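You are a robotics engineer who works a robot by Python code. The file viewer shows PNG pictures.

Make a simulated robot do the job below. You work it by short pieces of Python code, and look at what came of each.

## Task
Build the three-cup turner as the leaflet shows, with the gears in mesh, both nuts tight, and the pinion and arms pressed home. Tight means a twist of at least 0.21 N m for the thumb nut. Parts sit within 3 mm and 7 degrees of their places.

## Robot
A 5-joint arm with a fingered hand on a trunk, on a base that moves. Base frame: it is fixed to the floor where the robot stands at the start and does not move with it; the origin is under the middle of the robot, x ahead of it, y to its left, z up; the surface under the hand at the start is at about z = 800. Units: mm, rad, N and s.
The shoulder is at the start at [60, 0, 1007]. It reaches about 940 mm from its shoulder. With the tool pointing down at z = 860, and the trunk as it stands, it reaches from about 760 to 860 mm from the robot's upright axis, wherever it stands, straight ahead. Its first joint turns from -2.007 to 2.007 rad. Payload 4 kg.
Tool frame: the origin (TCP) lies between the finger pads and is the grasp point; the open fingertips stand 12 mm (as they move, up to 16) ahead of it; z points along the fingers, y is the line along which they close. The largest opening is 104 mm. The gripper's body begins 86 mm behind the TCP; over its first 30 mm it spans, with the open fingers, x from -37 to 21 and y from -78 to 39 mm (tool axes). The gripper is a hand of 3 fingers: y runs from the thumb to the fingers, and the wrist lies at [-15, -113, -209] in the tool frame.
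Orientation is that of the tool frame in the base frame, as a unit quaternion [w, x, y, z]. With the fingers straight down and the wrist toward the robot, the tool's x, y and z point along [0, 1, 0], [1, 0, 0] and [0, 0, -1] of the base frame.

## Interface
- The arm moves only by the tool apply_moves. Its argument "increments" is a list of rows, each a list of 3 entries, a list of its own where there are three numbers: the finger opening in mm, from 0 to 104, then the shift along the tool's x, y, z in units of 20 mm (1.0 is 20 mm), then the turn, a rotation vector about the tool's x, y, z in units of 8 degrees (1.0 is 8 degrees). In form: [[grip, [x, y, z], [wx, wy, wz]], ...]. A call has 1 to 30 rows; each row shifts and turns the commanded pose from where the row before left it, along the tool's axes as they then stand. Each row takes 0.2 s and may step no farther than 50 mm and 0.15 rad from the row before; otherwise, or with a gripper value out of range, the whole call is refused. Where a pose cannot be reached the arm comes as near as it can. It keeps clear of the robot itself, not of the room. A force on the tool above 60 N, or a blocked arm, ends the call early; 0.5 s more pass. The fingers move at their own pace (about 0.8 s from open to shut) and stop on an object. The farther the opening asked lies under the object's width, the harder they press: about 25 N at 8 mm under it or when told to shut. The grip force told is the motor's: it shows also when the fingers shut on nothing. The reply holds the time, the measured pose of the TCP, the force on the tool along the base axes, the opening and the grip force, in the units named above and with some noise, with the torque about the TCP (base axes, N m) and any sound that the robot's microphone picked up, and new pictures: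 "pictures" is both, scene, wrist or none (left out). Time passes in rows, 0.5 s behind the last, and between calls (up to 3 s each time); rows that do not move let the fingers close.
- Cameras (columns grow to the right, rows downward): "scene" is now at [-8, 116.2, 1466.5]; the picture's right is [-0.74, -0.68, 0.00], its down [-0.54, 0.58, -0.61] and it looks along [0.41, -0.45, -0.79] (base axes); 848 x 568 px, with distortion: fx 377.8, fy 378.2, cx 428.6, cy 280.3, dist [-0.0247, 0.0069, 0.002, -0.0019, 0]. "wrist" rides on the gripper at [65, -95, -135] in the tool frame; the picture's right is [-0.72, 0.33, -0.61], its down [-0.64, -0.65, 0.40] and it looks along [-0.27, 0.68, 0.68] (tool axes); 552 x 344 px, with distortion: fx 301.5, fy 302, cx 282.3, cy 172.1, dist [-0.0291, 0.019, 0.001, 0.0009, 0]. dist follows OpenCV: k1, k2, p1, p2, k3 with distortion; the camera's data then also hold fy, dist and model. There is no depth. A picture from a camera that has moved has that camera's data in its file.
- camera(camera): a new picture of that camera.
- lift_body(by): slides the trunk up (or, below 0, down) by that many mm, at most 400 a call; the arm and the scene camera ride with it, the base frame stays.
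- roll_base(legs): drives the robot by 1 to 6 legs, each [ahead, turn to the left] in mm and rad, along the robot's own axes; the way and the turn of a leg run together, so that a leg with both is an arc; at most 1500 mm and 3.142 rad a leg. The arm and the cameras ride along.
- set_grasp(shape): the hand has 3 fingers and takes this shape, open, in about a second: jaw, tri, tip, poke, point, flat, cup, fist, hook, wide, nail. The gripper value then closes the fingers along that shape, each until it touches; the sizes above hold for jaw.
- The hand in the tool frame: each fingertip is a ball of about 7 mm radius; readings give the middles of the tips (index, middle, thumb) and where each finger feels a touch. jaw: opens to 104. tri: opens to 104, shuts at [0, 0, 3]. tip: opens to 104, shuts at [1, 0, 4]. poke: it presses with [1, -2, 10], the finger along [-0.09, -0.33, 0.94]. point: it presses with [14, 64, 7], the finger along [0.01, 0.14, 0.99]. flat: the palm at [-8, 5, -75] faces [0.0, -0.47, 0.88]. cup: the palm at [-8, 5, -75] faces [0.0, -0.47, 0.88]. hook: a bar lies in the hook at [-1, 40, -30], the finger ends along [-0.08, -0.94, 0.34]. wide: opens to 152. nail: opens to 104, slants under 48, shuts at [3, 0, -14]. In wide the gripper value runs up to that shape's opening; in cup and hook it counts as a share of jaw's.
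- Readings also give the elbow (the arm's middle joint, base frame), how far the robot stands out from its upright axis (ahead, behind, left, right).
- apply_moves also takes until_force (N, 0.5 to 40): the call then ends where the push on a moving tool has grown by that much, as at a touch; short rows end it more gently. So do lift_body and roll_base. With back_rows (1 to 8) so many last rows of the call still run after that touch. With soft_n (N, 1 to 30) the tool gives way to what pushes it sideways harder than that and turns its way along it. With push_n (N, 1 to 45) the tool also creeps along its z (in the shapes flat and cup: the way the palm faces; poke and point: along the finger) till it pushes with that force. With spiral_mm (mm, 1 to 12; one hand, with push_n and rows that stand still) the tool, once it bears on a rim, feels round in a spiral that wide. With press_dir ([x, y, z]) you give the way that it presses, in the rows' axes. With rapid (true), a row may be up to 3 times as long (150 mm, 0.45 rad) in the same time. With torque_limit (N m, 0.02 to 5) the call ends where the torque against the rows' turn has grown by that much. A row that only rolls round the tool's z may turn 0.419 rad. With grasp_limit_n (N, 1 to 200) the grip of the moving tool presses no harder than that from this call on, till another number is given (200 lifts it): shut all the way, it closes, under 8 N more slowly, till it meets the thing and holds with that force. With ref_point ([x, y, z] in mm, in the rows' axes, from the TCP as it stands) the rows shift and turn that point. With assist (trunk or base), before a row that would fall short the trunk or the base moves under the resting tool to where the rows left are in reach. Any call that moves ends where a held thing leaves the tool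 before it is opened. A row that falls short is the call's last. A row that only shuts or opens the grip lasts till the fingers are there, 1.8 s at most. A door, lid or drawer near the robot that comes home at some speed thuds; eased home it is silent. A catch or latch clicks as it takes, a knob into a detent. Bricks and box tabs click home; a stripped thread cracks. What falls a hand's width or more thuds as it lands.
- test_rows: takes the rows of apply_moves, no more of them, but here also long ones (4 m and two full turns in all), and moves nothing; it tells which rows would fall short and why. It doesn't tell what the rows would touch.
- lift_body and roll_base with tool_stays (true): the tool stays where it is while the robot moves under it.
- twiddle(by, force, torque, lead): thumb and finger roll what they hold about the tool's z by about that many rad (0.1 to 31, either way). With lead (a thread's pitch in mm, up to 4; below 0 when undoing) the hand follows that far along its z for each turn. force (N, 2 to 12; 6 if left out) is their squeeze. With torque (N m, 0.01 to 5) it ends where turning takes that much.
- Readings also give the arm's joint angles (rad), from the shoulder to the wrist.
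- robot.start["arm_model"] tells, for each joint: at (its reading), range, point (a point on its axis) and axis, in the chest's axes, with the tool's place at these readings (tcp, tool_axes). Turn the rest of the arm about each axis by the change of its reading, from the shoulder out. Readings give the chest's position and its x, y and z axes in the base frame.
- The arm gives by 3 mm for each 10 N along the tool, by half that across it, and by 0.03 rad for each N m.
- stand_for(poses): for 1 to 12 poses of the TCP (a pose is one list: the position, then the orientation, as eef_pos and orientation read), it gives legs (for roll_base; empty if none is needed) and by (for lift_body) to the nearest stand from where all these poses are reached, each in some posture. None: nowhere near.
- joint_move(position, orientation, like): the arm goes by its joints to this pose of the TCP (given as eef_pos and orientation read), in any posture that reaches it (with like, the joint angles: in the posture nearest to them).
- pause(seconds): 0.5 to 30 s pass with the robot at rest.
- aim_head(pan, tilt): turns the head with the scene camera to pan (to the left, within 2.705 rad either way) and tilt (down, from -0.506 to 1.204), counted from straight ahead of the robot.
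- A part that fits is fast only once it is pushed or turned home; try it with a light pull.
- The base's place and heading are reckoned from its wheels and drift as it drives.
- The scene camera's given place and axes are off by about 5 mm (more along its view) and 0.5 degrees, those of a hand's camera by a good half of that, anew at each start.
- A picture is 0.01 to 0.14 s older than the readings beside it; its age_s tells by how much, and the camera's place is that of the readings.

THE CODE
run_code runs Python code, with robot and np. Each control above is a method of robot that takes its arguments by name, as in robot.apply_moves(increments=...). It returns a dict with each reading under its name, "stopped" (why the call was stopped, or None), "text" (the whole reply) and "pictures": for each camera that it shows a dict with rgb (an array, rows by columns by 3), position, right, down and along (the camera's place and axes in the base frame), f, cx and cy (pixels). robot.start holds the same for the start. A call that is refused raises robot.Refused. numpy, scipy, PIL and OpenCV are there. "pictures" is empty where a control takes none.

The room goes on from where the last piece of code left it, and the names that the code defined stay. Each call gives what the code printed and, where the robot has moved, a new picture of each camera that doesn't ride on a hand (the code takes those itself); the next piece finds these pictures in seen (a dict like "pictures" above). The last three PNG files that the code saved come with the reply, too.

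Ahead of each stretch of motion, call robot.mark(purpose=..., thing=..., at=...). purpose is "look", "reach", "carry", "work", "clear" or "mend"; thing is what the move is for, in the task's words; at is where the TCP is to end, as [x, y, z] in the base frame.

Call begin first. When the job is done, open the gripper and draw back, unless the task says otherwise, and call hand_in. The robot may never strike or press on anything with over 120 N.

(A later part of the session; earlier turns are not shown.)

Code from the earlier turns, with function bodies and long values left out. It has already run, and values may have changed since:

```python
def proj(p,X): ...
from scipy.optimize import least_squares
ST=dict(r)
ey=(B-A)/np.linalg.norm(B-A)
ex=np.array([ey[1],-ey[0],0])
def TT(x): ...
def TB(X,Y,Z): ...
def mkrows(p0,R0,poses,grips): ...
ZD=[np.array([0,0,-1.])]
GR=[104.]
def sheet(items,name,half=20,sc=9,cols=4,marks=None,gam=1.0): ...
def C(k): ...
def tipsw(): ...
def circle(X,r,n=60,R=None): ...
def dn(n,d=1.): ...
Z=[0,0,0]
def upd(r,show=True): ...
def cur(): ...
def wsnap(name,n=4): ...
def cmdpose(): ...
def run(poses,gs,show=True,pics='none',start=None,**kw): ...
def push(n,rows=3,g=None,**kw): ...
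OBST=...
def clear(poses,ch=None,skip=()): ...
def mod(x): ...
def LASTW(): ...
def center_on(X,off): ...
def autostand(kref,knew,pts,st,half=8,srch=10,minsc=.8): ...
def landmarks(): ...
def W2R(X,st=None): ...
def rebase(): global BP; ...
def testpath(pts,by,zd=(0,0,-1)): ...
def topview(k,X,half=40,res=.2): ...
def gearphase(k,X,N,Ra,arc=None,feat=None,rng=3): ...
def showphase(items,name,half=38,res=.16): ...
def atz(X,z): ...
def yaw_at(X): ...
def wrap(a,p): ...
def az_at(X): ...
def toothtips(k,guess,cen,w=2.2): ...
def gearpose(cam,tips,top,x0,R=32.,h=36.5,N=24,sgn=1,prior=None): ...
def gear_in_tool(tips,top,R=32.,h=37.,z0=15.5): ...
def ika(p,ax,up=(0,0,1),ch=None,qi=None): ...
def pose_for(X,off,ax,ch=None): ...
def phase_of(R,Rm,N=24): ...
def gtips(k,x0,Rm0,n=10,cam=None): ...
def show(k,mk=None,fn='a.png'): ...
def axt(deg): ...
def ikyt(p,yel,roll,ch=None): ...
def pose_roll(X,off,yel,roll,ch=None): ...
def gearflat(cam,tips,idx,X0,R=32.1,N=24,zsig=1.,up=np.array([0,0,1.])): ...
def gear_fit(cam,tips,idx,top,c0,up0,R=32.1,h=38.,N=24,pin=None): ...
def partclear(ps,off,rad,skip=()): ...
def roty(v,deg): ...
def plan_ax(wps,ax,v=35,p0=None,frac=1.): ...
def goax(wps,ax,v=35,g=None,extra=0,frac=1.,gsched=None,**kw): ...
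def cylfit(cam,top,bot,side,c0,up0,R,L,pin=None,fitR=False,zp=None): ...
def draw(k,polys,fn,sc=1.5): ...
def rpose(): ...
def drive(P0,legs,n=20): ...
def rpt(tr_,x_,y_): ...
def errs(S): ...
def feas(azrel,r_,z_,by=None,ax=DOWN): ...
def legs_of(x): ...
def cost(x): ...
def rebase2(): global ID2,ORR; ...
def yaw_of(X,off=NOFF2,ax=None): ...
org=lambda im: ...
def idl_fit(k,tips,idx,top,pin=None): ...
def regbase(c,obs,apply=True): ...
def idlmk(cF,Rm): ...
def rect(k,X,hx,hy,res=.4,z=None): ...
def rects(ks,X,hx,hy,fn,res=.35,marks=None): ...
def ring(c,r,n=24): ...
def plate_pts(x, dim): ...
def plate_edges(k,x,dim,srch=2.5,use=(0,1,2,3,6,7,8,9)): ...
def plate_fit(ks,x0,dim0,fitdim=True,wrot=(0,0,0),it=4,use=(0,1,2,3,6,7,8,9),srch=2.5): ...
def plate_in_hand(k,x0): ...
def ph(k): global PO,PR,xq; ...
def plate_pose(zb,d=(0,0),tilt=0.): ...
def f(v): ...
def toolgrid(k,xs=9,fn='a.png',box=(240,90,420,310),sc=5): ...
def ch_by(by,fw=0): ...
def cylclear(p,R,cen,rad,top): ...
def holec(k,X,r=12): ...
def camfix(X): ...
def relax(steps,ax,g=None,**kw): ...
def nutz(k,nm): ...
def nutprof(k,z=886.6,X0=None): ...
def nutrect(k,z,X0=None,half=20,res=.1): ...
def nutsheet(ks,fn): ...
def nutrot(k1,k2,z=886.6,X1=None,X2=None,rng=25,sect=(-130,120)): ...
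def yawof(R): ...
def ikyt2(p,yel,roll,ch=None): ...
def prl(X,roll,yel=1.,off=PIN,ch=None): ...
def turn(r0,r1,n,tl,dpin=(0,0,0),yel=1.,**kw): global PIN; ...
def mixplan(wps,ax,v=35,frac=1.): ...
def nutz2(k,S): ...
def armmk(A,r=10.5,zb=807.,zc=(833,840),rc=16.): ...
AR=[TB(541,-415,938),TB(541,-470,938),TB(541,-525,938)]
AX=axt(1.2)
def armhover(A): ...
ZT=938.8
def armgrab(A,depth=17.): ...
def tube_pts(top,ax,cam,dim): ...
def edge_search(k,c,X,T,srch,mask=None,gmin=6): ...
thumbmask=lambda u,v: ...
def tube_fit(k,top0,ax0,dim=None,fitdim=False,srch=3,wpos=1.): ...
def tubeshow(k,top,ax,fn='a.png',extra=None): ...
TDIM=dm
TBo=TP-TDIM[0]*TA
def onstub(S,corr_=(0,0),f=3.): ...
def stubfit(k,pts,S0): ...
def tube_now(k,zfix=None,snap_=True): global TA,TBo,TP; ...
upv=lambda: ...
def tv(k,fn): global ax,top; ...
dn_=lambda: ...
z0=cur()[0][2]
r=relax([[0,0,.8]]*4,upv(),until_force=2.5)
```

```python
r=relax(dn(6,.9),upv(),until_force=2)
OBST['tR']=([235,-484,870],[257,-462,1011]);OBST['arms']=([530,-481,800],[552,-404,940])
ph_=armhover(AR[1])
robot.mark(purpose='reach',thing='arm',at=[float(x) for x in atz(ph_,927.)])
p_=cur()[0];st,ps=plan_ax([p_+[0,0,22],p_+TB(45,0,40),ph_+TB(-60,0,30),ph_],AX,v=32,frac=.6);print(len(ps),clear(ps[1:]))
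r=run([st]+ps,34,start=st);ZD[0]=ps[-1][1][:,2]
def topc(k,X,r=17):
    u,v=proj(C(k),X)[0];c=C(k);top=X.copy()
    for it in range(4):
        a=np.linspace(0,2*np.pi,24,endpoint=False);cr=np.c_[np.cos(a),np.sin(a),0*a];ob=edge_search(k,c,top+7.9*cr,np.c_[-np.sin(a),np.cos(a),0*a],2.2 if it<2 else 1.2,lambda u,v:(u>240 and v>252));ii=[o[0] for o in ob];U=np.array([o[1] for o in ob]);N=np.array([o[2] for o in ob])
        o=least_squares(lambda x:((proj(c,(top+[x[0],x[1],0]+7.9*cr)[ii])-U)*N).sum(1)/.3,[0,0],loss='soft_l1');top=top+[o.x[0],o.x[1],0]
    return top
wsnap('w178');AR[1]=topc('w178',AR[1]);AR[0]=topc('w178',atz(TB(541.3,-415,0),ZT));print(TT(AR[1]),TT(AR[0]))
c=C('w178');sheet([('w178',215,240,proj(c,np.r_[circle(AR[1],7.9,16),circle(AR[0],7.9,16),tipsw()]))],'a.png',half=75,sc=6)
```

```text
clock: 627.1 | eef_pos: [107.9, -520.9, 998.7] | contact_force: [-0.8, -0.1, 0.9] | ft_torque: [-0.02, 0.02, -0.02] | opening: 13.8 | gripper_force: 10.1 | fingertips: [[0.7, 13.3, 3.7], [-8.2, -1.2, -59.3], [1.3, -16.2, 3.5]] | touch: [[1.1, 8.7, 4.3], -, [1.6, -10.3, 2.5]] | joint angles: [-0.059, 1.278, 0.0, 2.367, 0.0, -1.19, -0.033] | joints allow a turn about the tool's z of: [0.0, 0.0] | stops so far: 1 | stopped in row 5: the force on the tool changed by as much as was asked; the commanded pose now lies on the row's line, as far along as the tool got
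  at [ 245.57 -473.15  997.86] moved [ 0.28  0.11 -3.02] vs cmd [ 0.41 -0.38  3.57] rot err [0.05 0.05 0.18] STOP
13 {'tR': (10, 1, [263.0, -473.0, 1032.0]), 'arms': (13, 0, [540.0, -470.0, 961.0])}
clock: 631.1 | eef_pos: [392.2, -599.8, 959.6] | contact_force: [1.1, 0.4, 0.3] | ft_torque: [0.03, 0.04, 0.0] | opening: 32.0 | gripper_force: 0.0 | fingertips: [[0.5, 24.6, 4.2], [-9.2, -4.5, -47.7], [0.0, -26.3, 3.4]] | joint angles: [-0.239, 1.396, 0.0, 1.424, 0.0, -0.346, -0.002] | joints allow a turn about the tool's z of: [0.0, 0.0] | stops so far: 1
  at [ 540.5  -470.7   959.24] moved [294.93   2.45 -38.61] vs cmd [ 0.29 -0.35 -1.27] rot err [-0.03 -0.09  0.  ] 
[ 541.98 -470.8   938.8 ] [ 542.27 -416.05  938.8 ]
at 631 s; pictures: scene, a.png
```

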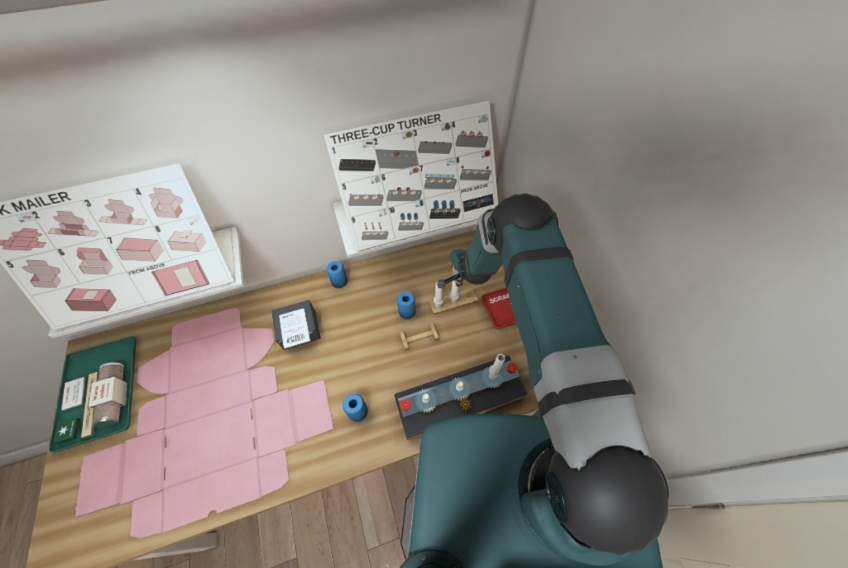

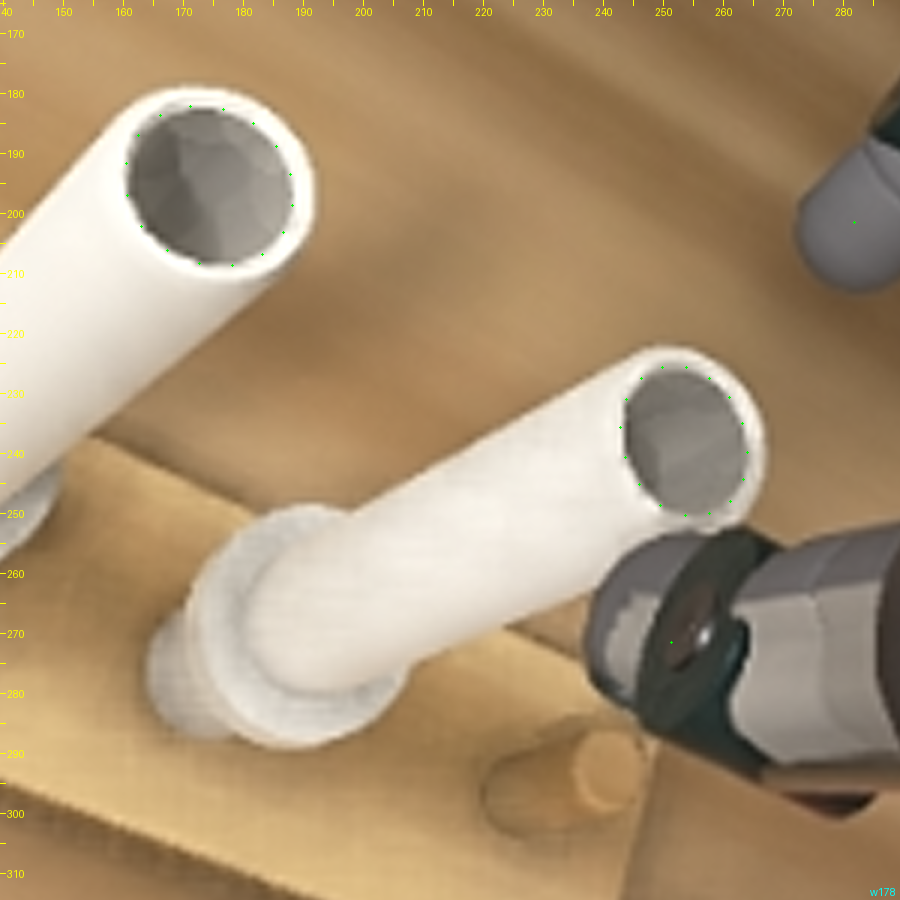

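```python
def armgrab(A,depth=17.,lim=6):
    Xt=camfix(A);pG,RG=pose_for(Xt-[0,0,depth],[.2,-.5,3.5],AX);st=cmdpose()[:2];z0=st[0][2];ps=[]
    for w in (.12,.32,.55,.75,.9,.97,1.):
        p_=atz(pG,z0+(pG[2]-z0)*w);ps.append((p_,ika(p_,AX)[1]))
    r=run(ps,[34,34,34,34,29,29,29],start=st,until_force=2.5)
    if r['stopped']: return r
    r=robot.apply_moves(increments=[[8,Z,Z],[8,Z,Z]],grasp_limit_n=lim);upd(r);GR[0]=8;return r
r=armgrab(AR[1])
wsnap('w179');p_,R_=cur();TP=R_.T@(AR[1]-p_);TA=R_.T@[0,0,1.];top,ax=tube_now('w179',snap_=False);print(TP,TA);tubeshow('w179',top,ax,'b.png')
```

```text
clock: 633.2 | eef_pos: [392.9, -600.4, 927.0] | contact_force: [-0.8, -0.1, -0.2] | ft_torque: [0.0, 0.0, -0.02] | opening: 26.5 | gripper_force: 0.0 | fingertips: [[-0.3, 20.4, 4.4], [-9.2, -4.5, -47.7], [-0.3, -22.7, 3.3]] | joint angles: [-0.239, 1.494, 0.0, 1.325, 0.0, -0.344, -0.003] | joints allow a turn about the tool's z of: [0.0, 0.0] | stops so far: 1
  at [ 542.04 -471.65  926.56] moved [  1.54  -0.95 -32.69] vs cmd [ 0.78 -1.63 -0.73] rot err [-0.01 -0.07  0.02] 
clock: 634.5 | eef_pos: [392.9, -600.5, 926.9] | contact_force: [0.8, 0.6, 0.9] | mean force: [0.13, 0.08, -0.11] | ft_torque: [-0.01, 0.02, 0.02] | opening: 14.8 | gripper_force: 6.1 | fingertips: [[0.2, 13.8, 4.3], [-9.0, -3.6, -51.4], [0.1, -16.0, 3.1]] | touch: [[1.6, 8.8, 4.1], -, [-0.4, -10.5, 2.9]] | joint angles: [-0.239, 1.494, 0.0, 1.325, 0.0, -0.344, -0.003] | joints allow a turn about the tool's z of: [0.0, 0.0] | stops so far: 1
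w179 top [ 542.38 -471.09  939.27] bottom [ 542.2  -472.36  808.87] tilt [0.08 0.56] n 73 res 0.13 
[  0.67   0.52 -12.75] [ 0.01  0.02 -1.  ]
at 635 s; pictures: scene, b.png
```

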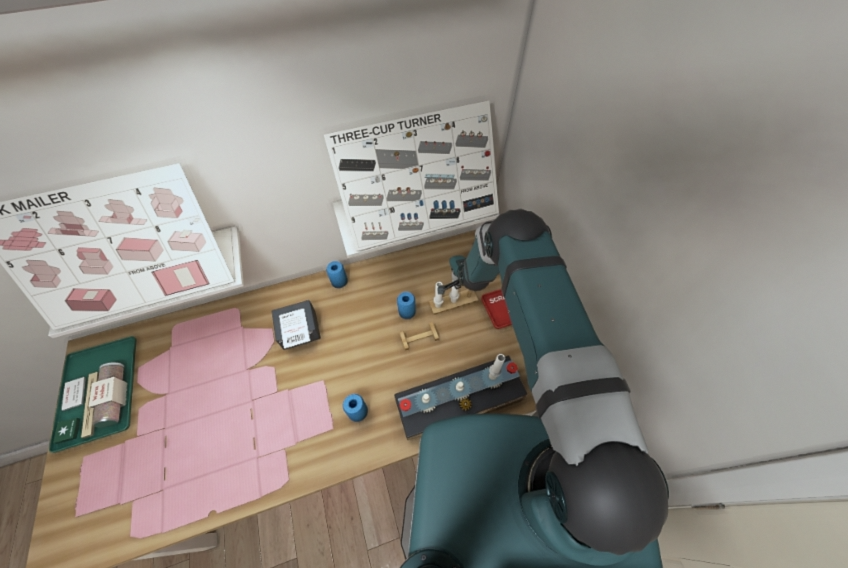

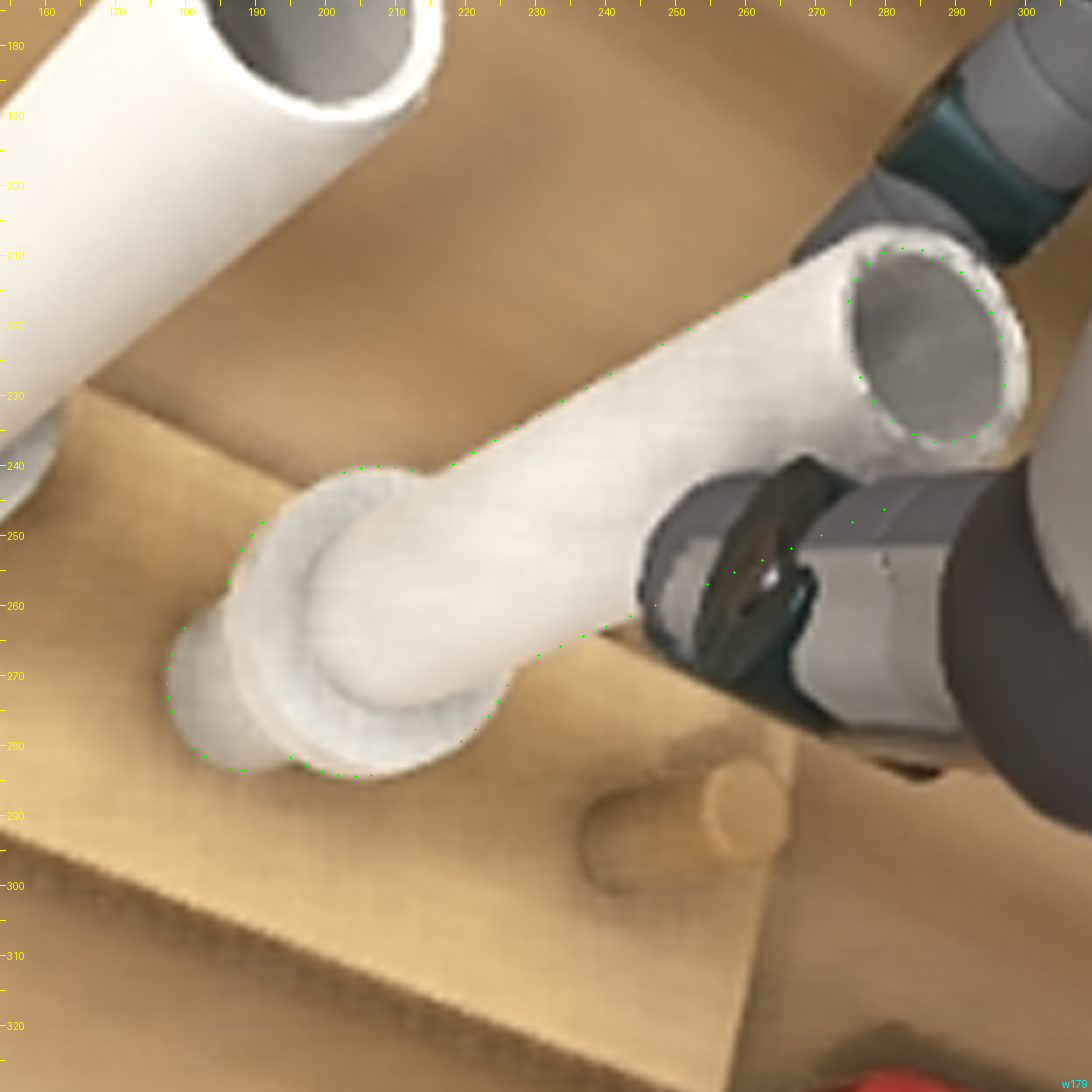

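```python
def armcarry(S,k,mid):
    p1,R1=pose_for(atz(S,902.),TBo,TA);p_=cmdpose()[0]
    robot.mark(purpose='carry',thing='arm',at=[float(x) for x in p1-[0,0,22]])
    st=cmdpose()[:2];a0=st[1].T@[0,0,1.];ps0=[(p_+[0,0,h],ika(p_+[0,0,h],a0)[1]) for h in (3,10,21,36)]
    _,ps=plan_ax([p_+TB(-8,0,56),mid,p1+TB(25,0,7),p1],TA,v=30,p0=ps0[-1]);ps=ps0+ps
    print(len(ps),clear(ps,skip=('arms',)),partclear(ps,TBo,11,skip=('arms','gM','gL')))
    t=robot.test_rows(increments=mkrows(*st,ps+[(p1-[0,0,28],R1)],8))['text']
    if not t.startswith('every'): print(t[:200]);return
    r=run(ps,8,start=st);ZD[0]=ps[-1][1][:,2]
S=TB(246.5,-372.4,896.)
armcarry(S,'w180',TB(400,-420,1028))
tv('w180','a.png')
```

```text
18 {} {'gMh': (25, [247.0, -372.0, 902.0])}
clock: 638.6 | eef_pos: [136.7, -424.1, 1020.5] | contact_force: [0.1, 0.7, 0.6] | ft_torque: [0.01, 0.0, 0.04] | opening: 14.8 | gripper_force: 6.4 | fingertips: [[0.2, 13.8, 4.3], [-8.7, -3.3, -58.4], [0.1, -16.0, 3.1]] | touch: [[0.7, 10.2, 3.9], -, [-0.3, -10.5, 3.0]] | joint angles: [-0.372, 1.21, 0.0, 2.452, 0.0, -1.185, 0.014] | joints allow a turn about the tool's z of: [0.0, 0.0] | stops so far: 1
  at [ 247.68 -372.29 1021.01] moved [-294.32   99.43   94.51] vs cmd [1.48 0.66 1.38] rot err [0.11 0.01 0.07] 
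w180 top [ 248.15 -371.56 1033.78] bottom [ 246.88 -372.09  903.39] tilt [0.56 0.23] n 69 res 0.25 
offset [0.4 0.3 7.4] tips x [0.2 0.1]
at 639 s; pictures: scene, a.png
```

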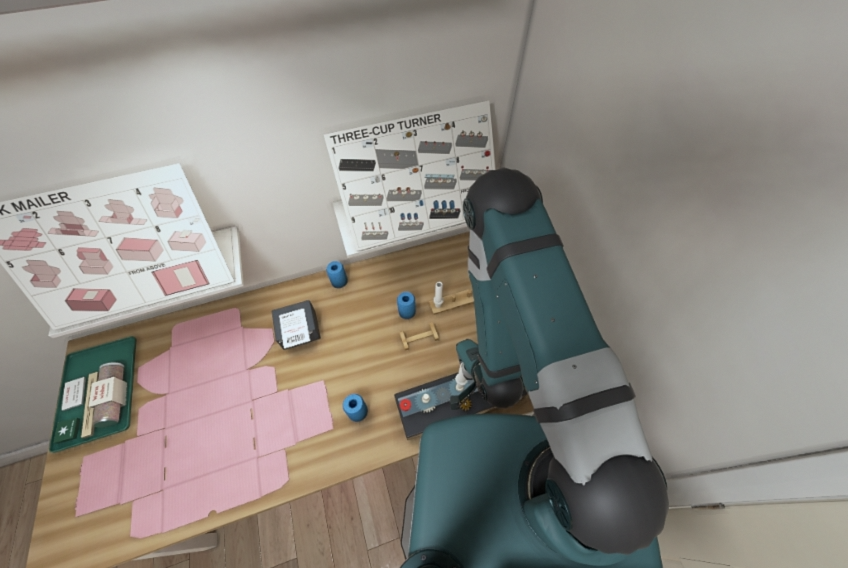

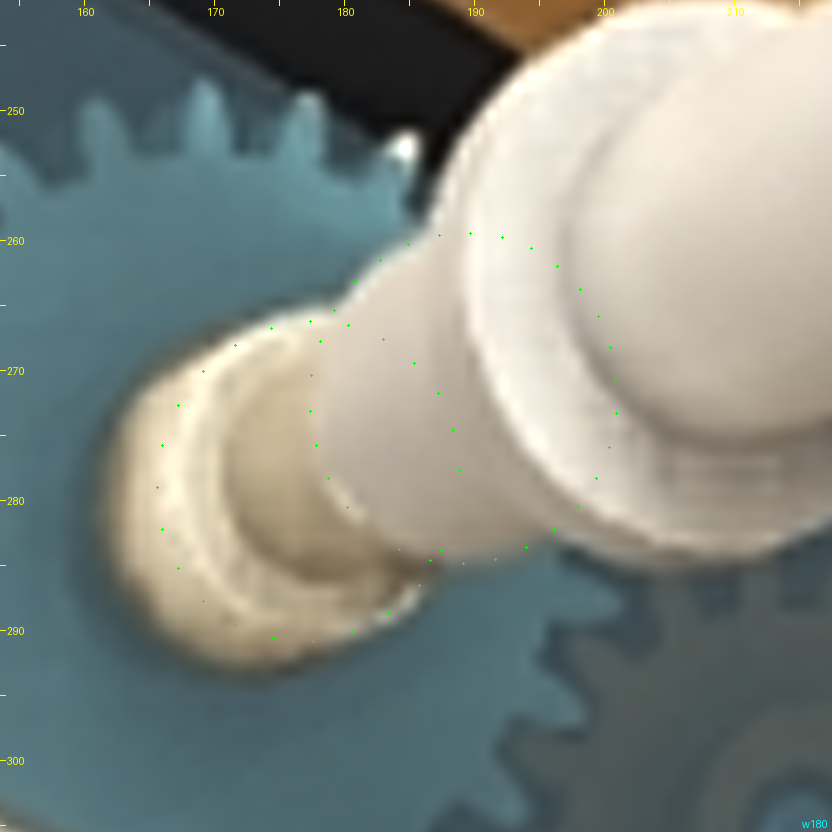

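```python
r=relax([TB(.3,-.5,-2),[0,0,-2]]+dn(17,1.3),upv(),until_force=2.5)
tv('w181','b.png')
```

```text
clock: 642.7 | eef_pos: [134.6, -425.6, 997.8] | contact_force: [0.3, -0.7, 1.7] | ft_torque: [-0.01, -0.03, 0.01] | opening: 15.4 | gripper_force: 6.0 | fingertips: [[0.2, 13.8, 4.3], [-8.7, -3.3, -58.4], [0.1, -16.0, 3.1]] | touch: [[0.4, 10.1, 3.8], -, [0.3, -9.8, 2.7]] | joint angles: [-0.372, 1.288, 0.0, 2.395, 0.0, -1.204, 0.014] | joints allow a turn about the tool's z of: [0.0, 0.0] | stops so far: 1 | stopped in row 18: the force on the tool changed by as much as was asked; the commanded pose now lies on the row's line, as far along as the tool got
  at [ 246.11 -372.93  997.87] moved [ -1.58  -0.64 -23.14] vs cmd [-0.26  0.49  4.1 ] rot err [0.22 0.03 0.08] STOP
w181 top [ 246.88 -372.31 1010.91] bottom [ 245.83 -373.02  880.52] tilt [0.46 0.31] n 70 res 0.19 
offset [ -0.7  -0.6 -15.5] tips x [0.2 0.1]
at 643 s; pictures: scene, b.png
```

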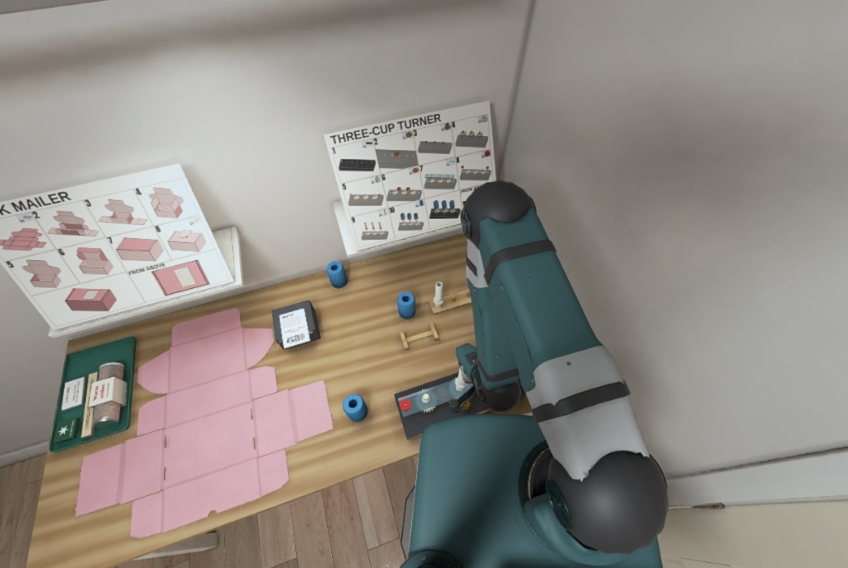

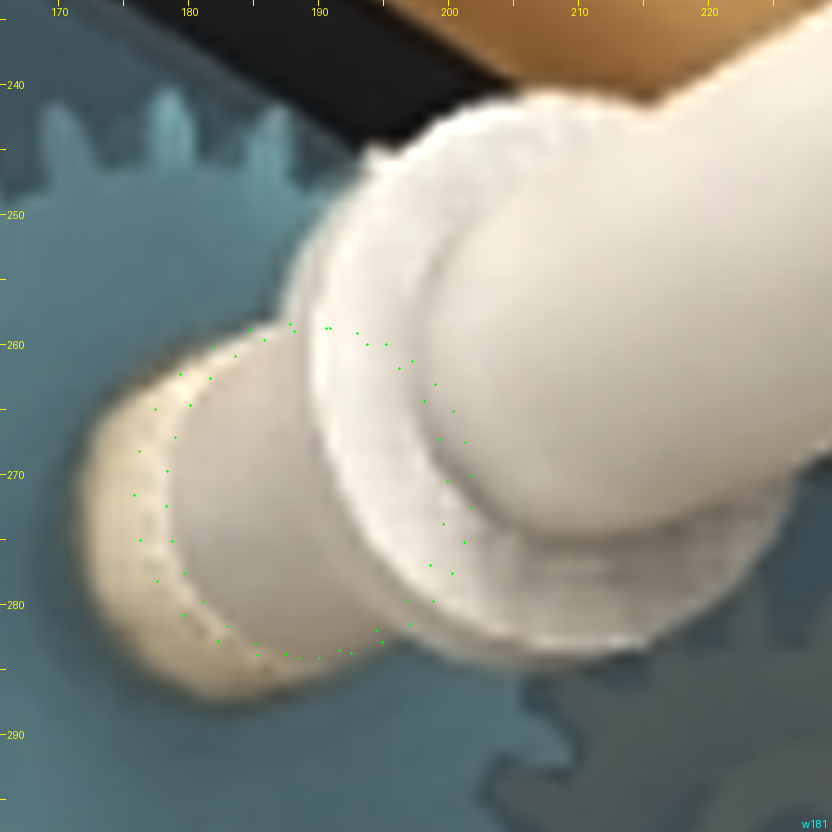

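```python
def armpress(k1,k2,fn):
    robot.mark(purpose='work',thing='arm',at=[float(x) for x in cur()[0]-[0,0,2]])
    r=push(12,rows=7,press_dir=dn_(),grasp_limit_n=17)
    if 'snap' not in r['text']: print('NO SNAP');return False
    wsnap(k1);z0=cur()[0][2]
    r=relax([[0,0,2.5],[0,0,2.],[0,0,1.2],[0,0,.8]],upv(),grasp_limit_n=9);wsnap(k2);print('lifted',cur()[0][2]-z0)
    sheet([(k1,170,272),(k2,170,272)],fn,half=45,sc=8,gam=1.3);return True
ok=armpress('w182','w183','a.png')
```

```text
clock: 644.2 | eef_pos: [136.8, -426.4, 995.1] | contact_force: [-0.5, 0.6, 11.9] | mean force: [-0.2, 0.02, 7.7] | ft_torque: [-0.01, -0.02, 0.02] | opening: 13.8 | gripper_force: 16.5 | fingertips: [[0.2, 13.8, 4.3], [-8.2, -3.5, -58.4], [-1.5, -13.2, 3.3]] | touch: [[0.0, 9.8, 4.2], -, [-1.3, -9.9, 3.5]] | joint angles: [-0.372, 1.297, 0.0, 2.386, 0.0, -1.21, 0.014] | joints allow a turn about the tool's z of: [0.0, 0.0] | heard: snap | stops so far: 1
  at [ 247.45 -372.46  995.56] moved [ 1.34  0.47 -2.31]
clock: 645.5 | eef_pos: [135.4, -426.0, 998.7] | contact_force: [0.1, -0.7, -1.0] | ft_torque: [-0.02, -0.02, 0.02] | opening: 15.0 | gripper_force: 8.9 | fingertips: [[0.2, 13.8, 4.3], [-8.2, -3.5, -58.4], [-0.2, -14.6, 2.7]] | touch: [[0.9, 10.8, 4.2], -, [-0.3, -10.3, 3.2]] | joint angles: [-0.37, 1.288, 0.0, 2.395, 0.0, -1.206, 0.012] | joints allow a turn about the tool's z of: [0.0, 0.0] | stops so far: 1
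  at [ 246.94 -372.64  997.72] moved [-0.51 -0.18  2.17] vs cmd [ 0.79 -0.11 -0.08] rot err [ 0.14 -0.04 -0.14] 
lifted 2.1677437758596625
at 645 s; pictures: scene, a.png
```

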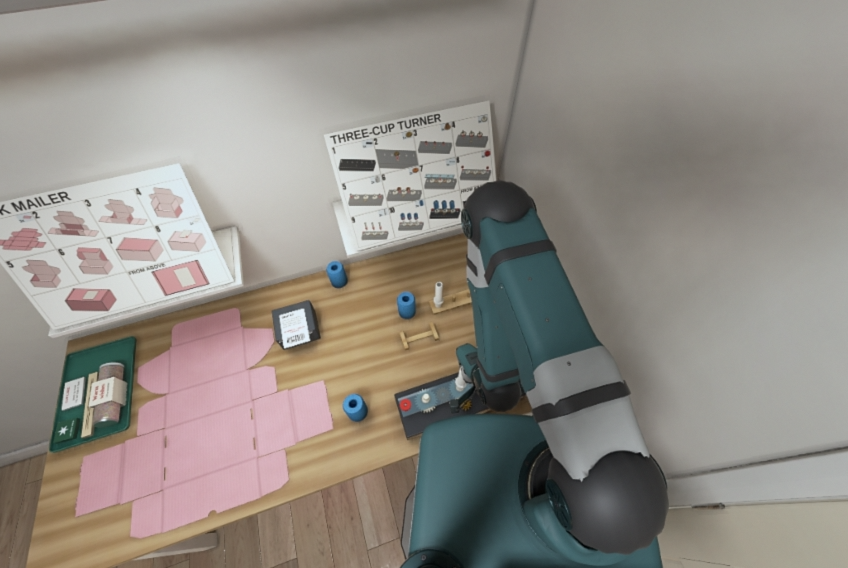

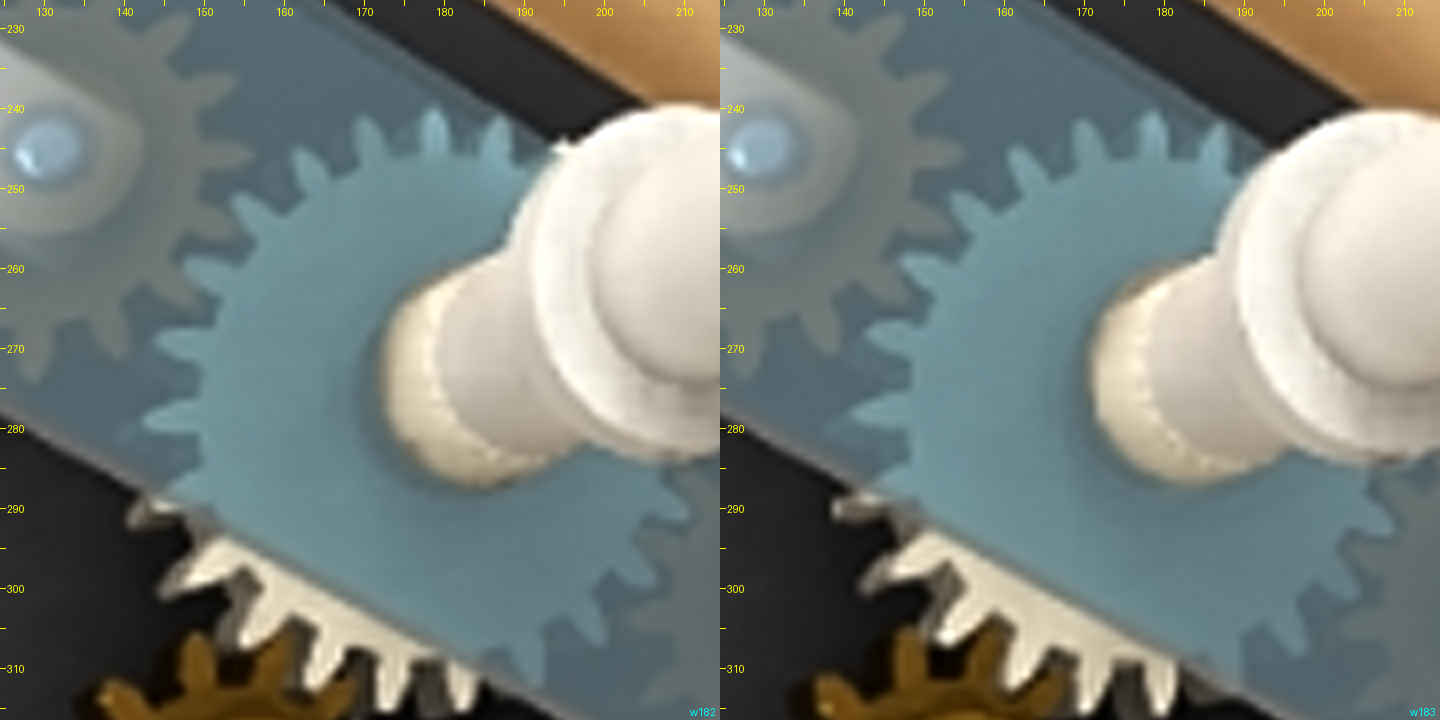

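```python
OBST['tM']=([236,-384,870],[257,-362,1011]);OBST['arms']=([530,-427,800],[553,-404,940])
ph_=armhover(AR[0])
robot.mark(purpose='reach',thing='arm',at=[float(x) for x in atz(ph_,927.)])
p_=cur()[0];st,ps=plan_ax([p_+[0,0,24],p_+TB(45,-5,42),ph_+TB(-60,4,30),ph_],AX,v=32,frac=.6);print(len(ps),clear(ps[1:]))
r=run([st]+ps,34,start=st);ZD[0]=ps[-1][1][:,2]
wsnap('w184');AR[0]=topc('w184',AR[0]);print(TT(AR[0]))
c=C('w184');sheet([('w184',215,240,proj(c,np.r_[circle(AR[0],7.9,16),tipsw()]))],'b.png',half=75,sc=5)
```

```text
13 {'tM': (12, 1, [263.0, -374.0, 1034.0]), 'arms': (13, 0, [541.0, -416.0, 961.0])}
clock: 649.5 | eef_pos: [408.6, -546.8, 957.1] | contact_force: [-0.5, -0.3, 0.8] | ft_torque: [0.0, 0.02, -0.01] | opening: 34.3 | gripper_force: 0.1 | fingertips: [[0.9, 25.2, 4.3], [-9.7, -3.7, -48.4], [-0.2, -24.7, 3.6]] | joint angles: [-0.33, 1.393, 0.0, 1.442, 0.0, -0.356, 0.003] | joints allow a turn about the tool's z of: [0.0, 0.0] | stops so far: 1
  at [ 542.29 -414.93  957.82] moved [295.35 -42.29 -39.91] vs cmd [ 1.03  1.47 -2.7 ] rot err [ 0.18  0.07 -0.03] 
[ 541.72 -415.03  938.8 ]
at 650 s; pictures: scene, b.png
```

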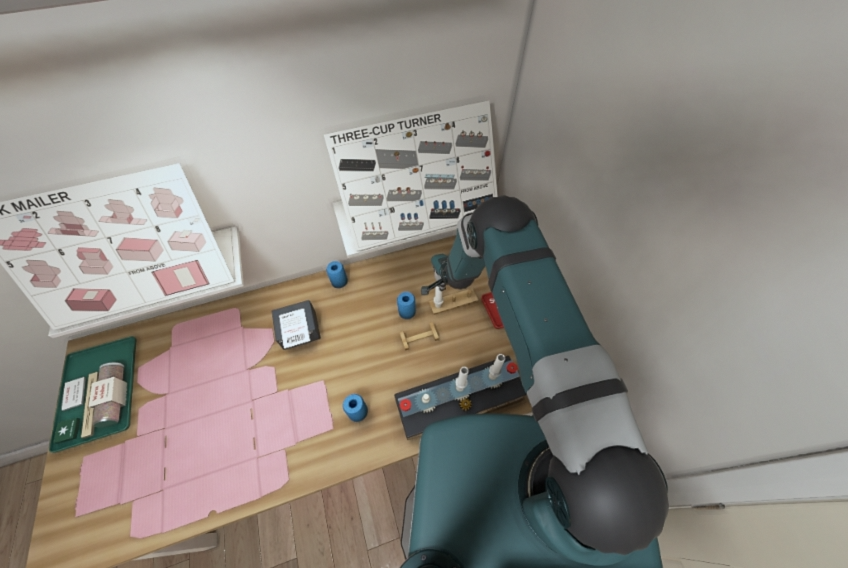

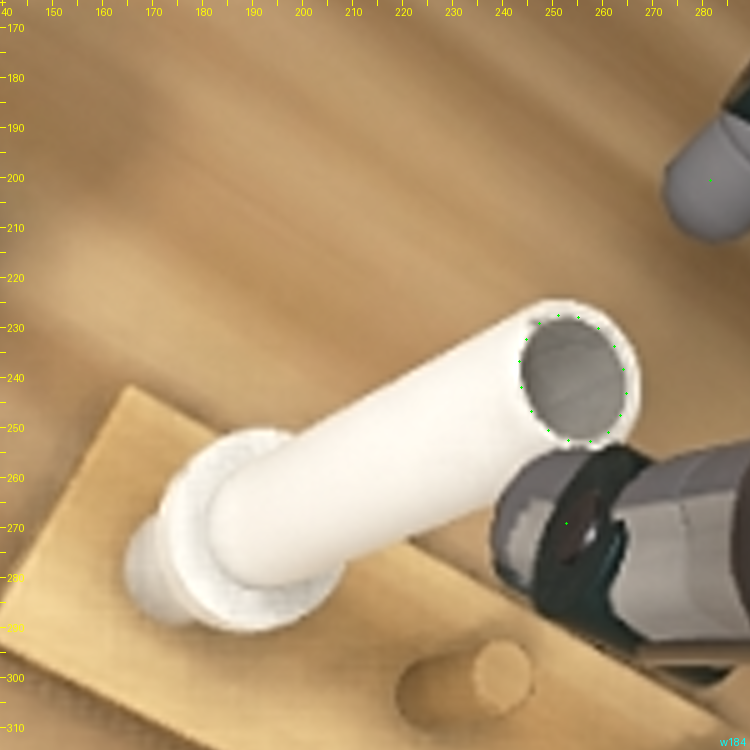

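```python
r=armgrab(AR[0])
wsnap('w185');p_,R_=cur();TP=R_.T@(AR[0]-p_);TA=R_.T@[0,0,1.];top,ax=tube_now('w185',snap_=False);print(TP,TA)
S=TB(247.2,-272.4,896.)
if not r['stopped'] and ST['gripper_force']>4.5 and abs(TP[0])<2.5 and np.hypot(*ax[:2])<.04:
    armcarry(S,'w186',TB(400,-325,1028))
    tv('w186','a.png')
```

```text
clock: 651.6 | eef_pos: [407.8, -546.0, 927.3] | contact_force: [-0.2, -0.2, 0.4] | ft_torque: [0.02, -0.03, -0.01] | opening: 27.1 | gripper_force: 0.1 | fingertips: [[0.0, 21.0, 3.5], [-7.7, -4.3, -47.3], [-0.1, -22.2, 3.3]] | joint angles: [-0.332, 1.485, 0.0, 1.354, 0.0, -0.363, 0.003] | joints allow a turn about the tool's z of: [0.0, 0.0] | stops so far: 1
  at [ 541.25 -413.91  926.25] moved [ -1.04   1.03 -31.57] vs cmd [ 0.3   0.4  -1.05] rot err [0.1  0.12 0.12] 
clock: 652.7 | eef_pos: [407.6, -545.9, 927.2] | contact_force: [0.3, -0.3, -0.1] | mean force: [0.02, -0.01, 0.01] | ft_torque: [0.0, -0.01, 0.02] | opening: 17.4 | gripper_force: 5.5 | fingertips: [[-0.1, 14.3, 4.4], [-8.1, -3.7, -50.4], [0.2, -17.1, 2.4]] | touch: [[0.7, 9.0, 4.3], -, [-1.0, -10.4, 2.3]] | joint angles: [-0.33, 1.485, 0.0, 1.356, 0.0, -0.363, 0.003] | joints allow a turn about the tool's z of: [0.0, 0.0] | stops so far: 1
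w185 top [ 540.73 -415.1   938.09] bottom [ 542.74 -416.02  807.71] tilt [-0.88  0.4 ] n 71 res 0.15 
[ -0.71   0.39 -12.17] [ 0.01  0.   -1.  ]
18 {} {'gLh': (25, [247.0, -272.0, 902.0]), 'plate': (30, [247.0, -272.0, 902.0])}
clock: 656.7 | eef_pos: [163.4, -329.3, 1018.7] | contact_force: [-0.7, 0.5, -0.4] | ft_torque: [0.01, -0.02, -0.02] | opening: 18.0 | gripper_force: 5.9 | fingertips: [[-0.1, 14.3, 4.4], [-7.7, -3.3, -57.5], [0.3, -17.1, 2.1]] | touch: [[1.3, 9.6, 4.0], -, [-0.5, -11.2, 2.5]] | joint angles: [-0.691, 1.185, 0.0, 2.417, 0.0, -1.107, 0.012] | joints allow a turn about the tool's z of: [0.0, 0.0] | stops so far: 1
  at [ 246.95 -273.14 1018.71] moved [-293.68  141.21   92.8 ] vs cmd [ 0.3  -1.43 -1.52] rot err [ 0.04 -0.    0.08] 
w186 top [ 247.97 -273.47 1031.17] bottom [ 245.46 -274.37  900.8 ] tilt [1.1 0.4] n 69 res 0.17 
offset [-1.7 -2.   4.8] tips x [-0.1  0.3]
at 657 s; pictures: scene, a.png
```

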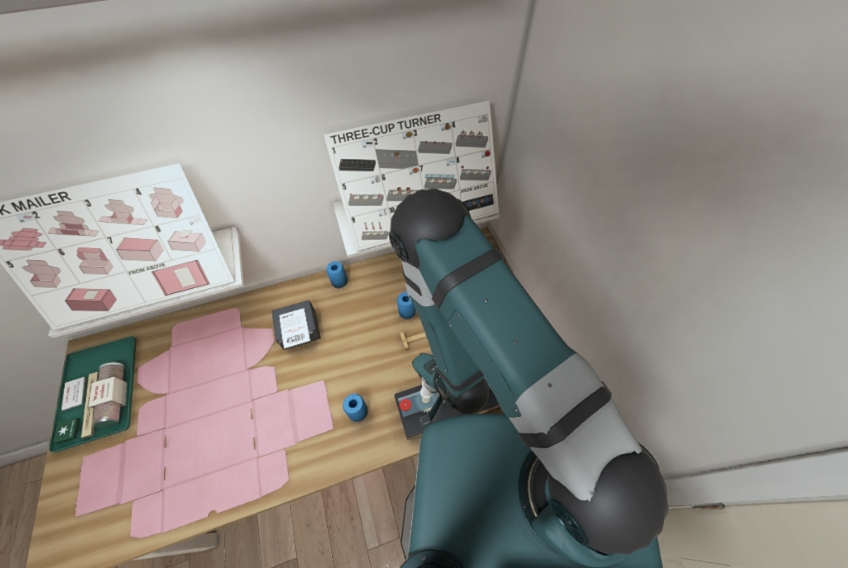

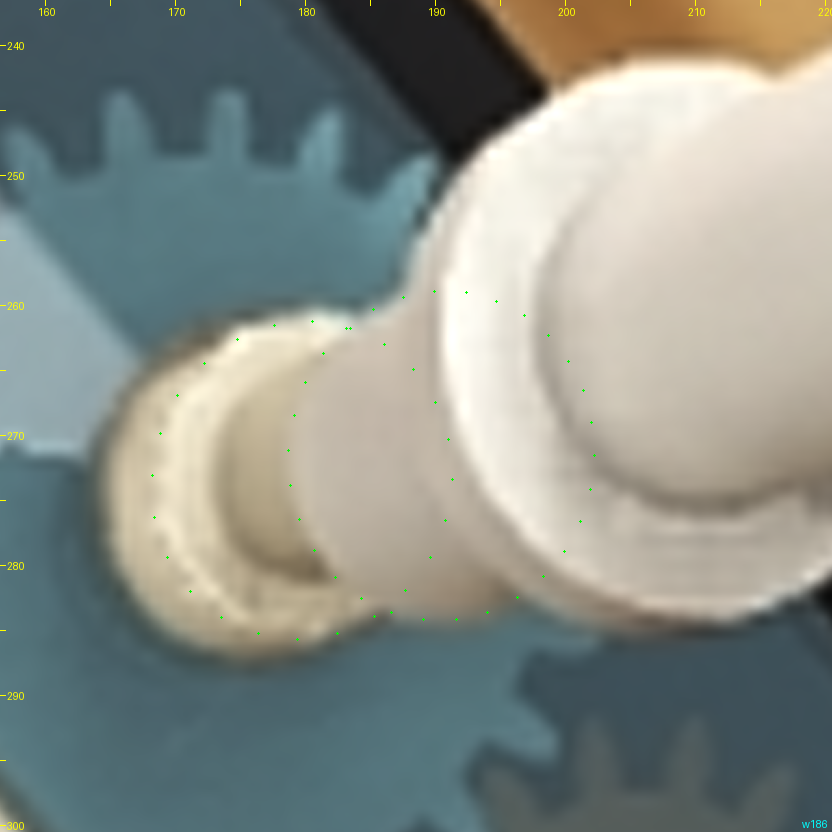

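```python
c=C('w186');X=atz(S,900.);J=np.c_[(proj(c,X+ex)-proj(c,X))[0],(proj(c,X+ey)-proj(c,X))[0]];d=np.linalg.solve(J,[1.0,-4.2]);print(J,d,(proj(c,X)-proj(c,X-[0,0,23]))/23)
r=relax([TB(d[0]*.55,d[1]*.55,0),TB(d[0]*.45,d[1]*.45,-.5)],upv())
tv('w187','b.png')
```

```text
[[ 0.84 -0.76]
 [-0.83 -0.89]] [2.97 1.96] [[ 0.44 -0.21]]
clock: 657.3 | eef_pos: [166.2, -327.8, 1017.8] | contact_force: [0.2, -0.1, -0.3] | ft_torque: [0.0, 0.04, 0.01] | opening: 18.0 | gripper_force: 5.7 | fingertips: [[-0.1, 14.3, 4.4], [-7.7, -3.3, -57.5], [0.3, -17.1, 2.1]] | touch: [[0.9, 10.2, 3.8], -, [-1.4, -10.8, 2.8]] | joint angles: [-0.696, 1.18, 0.0, 2.407, 0.0, -1.091, 0.016] | joints allow a turn about the tool's z of: [0.0, 0.0] | stops so far: 1
  at [ 250.34 -269.97 1018.17] moved [ 3.39  3.17 -0.55] vs cmd [ 0.8  -0.32 -1.6 ] rot err [0.15 0.15 0.15] 
w187 top [ 251.41 -270.32 1030.63] bottom [ 248.35 -270.8   900.27] tilt [1.34 0.21] n 69 res 0.21 
offset [1.1 1.6 4.3] tips x [-0.1  0.3]
at 657 s; pictures: scene, b.png
```

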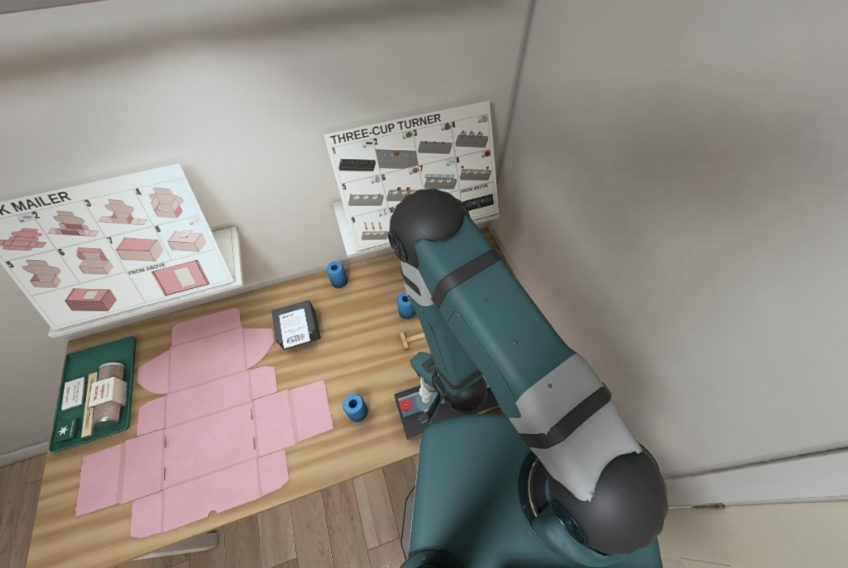

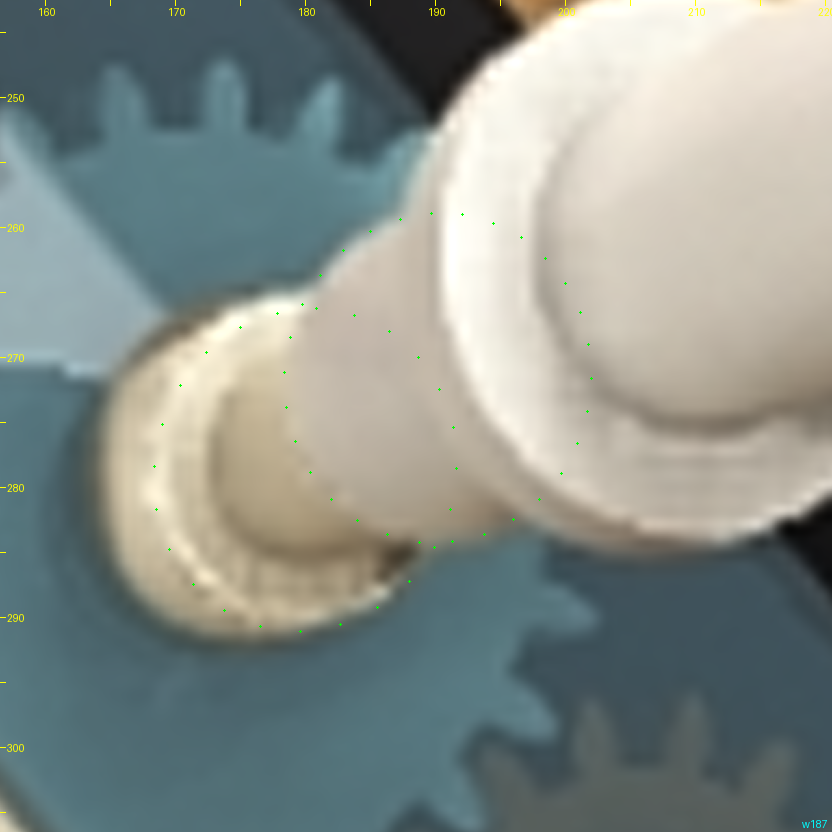

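```python
r=relax([TB(-.2,-.2,-1.5)]+dn(7,1.3)+[TB(-.35,0,-1.3)]*9,upv(),until_force=2.5)
tv('w188','c.png')
if (top-TDIM[0]*ax)[2]<883:
    robot.mark(purpose='work',thing='arm',at=[float(x) for x in cur()[0]-[0,0,2]])
    r=push(12,rows=7,press_dir=dn_(),grasp_limit_n=17);wsnap('w189');z0=cur()[0][2]
    if 'snap' in r['text']:
        r=relax([[0,0,3.],[0,0,2.5],[0,0,1.5],[0,0,1.]],upv(),grasp_limit_n=9);wsnap('w190');print('lifted',cur()[0][2]-z0)
        sheet([('w189',170,272),('w190',170,272)],'a.png',half=45,sc=8,gam=1.3)
```

```text
clock: 661.0 | eef_pos: [163.2, -326.7, 998.2] | contact_force: [-0.2, -0.6, -0.1] | ft_torque: [0.0, 0.04, 0.01] | opening: 16.4 | gripper_force: 5.8 | fingertips: [[-0.1, 14.3, 4.4], [-8.8, -3.7, -58.5], [-1.0, -16.7, 3.4]] | touch: [[1.2, 8.5, 3.7], -, [-0.6, -10.6, 2.7]] | joint angles: [-0.702, 1.251, 0.0, 2.363, 0.0, -1.119, 0.014] | joints allow a turn about the tool's z of: [0.0, 0.0] | stops so far: 1
  at [ 246.63 -269.48  998.48] moved [ -3.71   0.49 -19.69] vs cmd [0.36 0.7  0.95] rot err [ 0.07  0.05 -0.13] 
w188 top [ 247.38 -269.51 1010.6 ] bottom [ 247.44 -271.84  880.22] tilt [-0.03  1.02] n 66 res 0.21 
offset [  0.2   0.6 -15.8] tips x [-0.1 -1. ]
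clock: 662.6 | eef_pos: [164.2, -326.2, 996.2] | contact_force: [0.8, 0.0, 9.9] | mean force: [-0.09, -0.17, 7.93] | ft_torque: [0.02, -0.02, -0.04] | opening: 16.4 | gripper_force: 17.3 | fingertips: [[2.4, 13.8, 3.8], [-8.7, -2.4, -58.7], [0.5, -15.6, 1.2]] | touch: [[1.6, 9.9, 3.9], -, [0.0, -10.4, 3.2]] | joint angles: [-0.702, 1.265, 0.0, 2.354, 0.0, -1.127, 0.016] | joints allow a turn about the tool's z of: [0.0, 0.0] | heard: snap | stops so far: 1
  at [ 246.64 -268.8   994.87] moved [ 0.01  0.67 -3.6 ]
clock: 663.9 | eef_pos: [163.1, -326.1, 1001.5] | contact_force: [0.2, -0.4, -1.0] | ft_torque: [-0.02, 0.0, 0.0] | opening: 15.2 | gripper_force: 9.2 | fingertips: [[1.2, 14.0, 4.7], [-8.7, -2.4, -58.7], [1.1, -16.9, 3.3]] | touch: [[0.6, 10.1, 3.8], -, [0.8, -10.0, 3.2]] | joint angles: [-0.7, 1.25, 0.0, 2.37, 0.0, -1.124, 0.014] | joints allow a turn about the tool's z of: [0.0, 0.0] | stops so far: 1
  at [ 245.17 -270.47  999.67] moved [-1.46 -1.67  4.79] vs cmd [-0.78 -1.1   0.38] rot err [ 0.05  0.07 -0.04] 
lifted 4.792106067261784
at 664 s; pictures: scene, c.png, a.png
```

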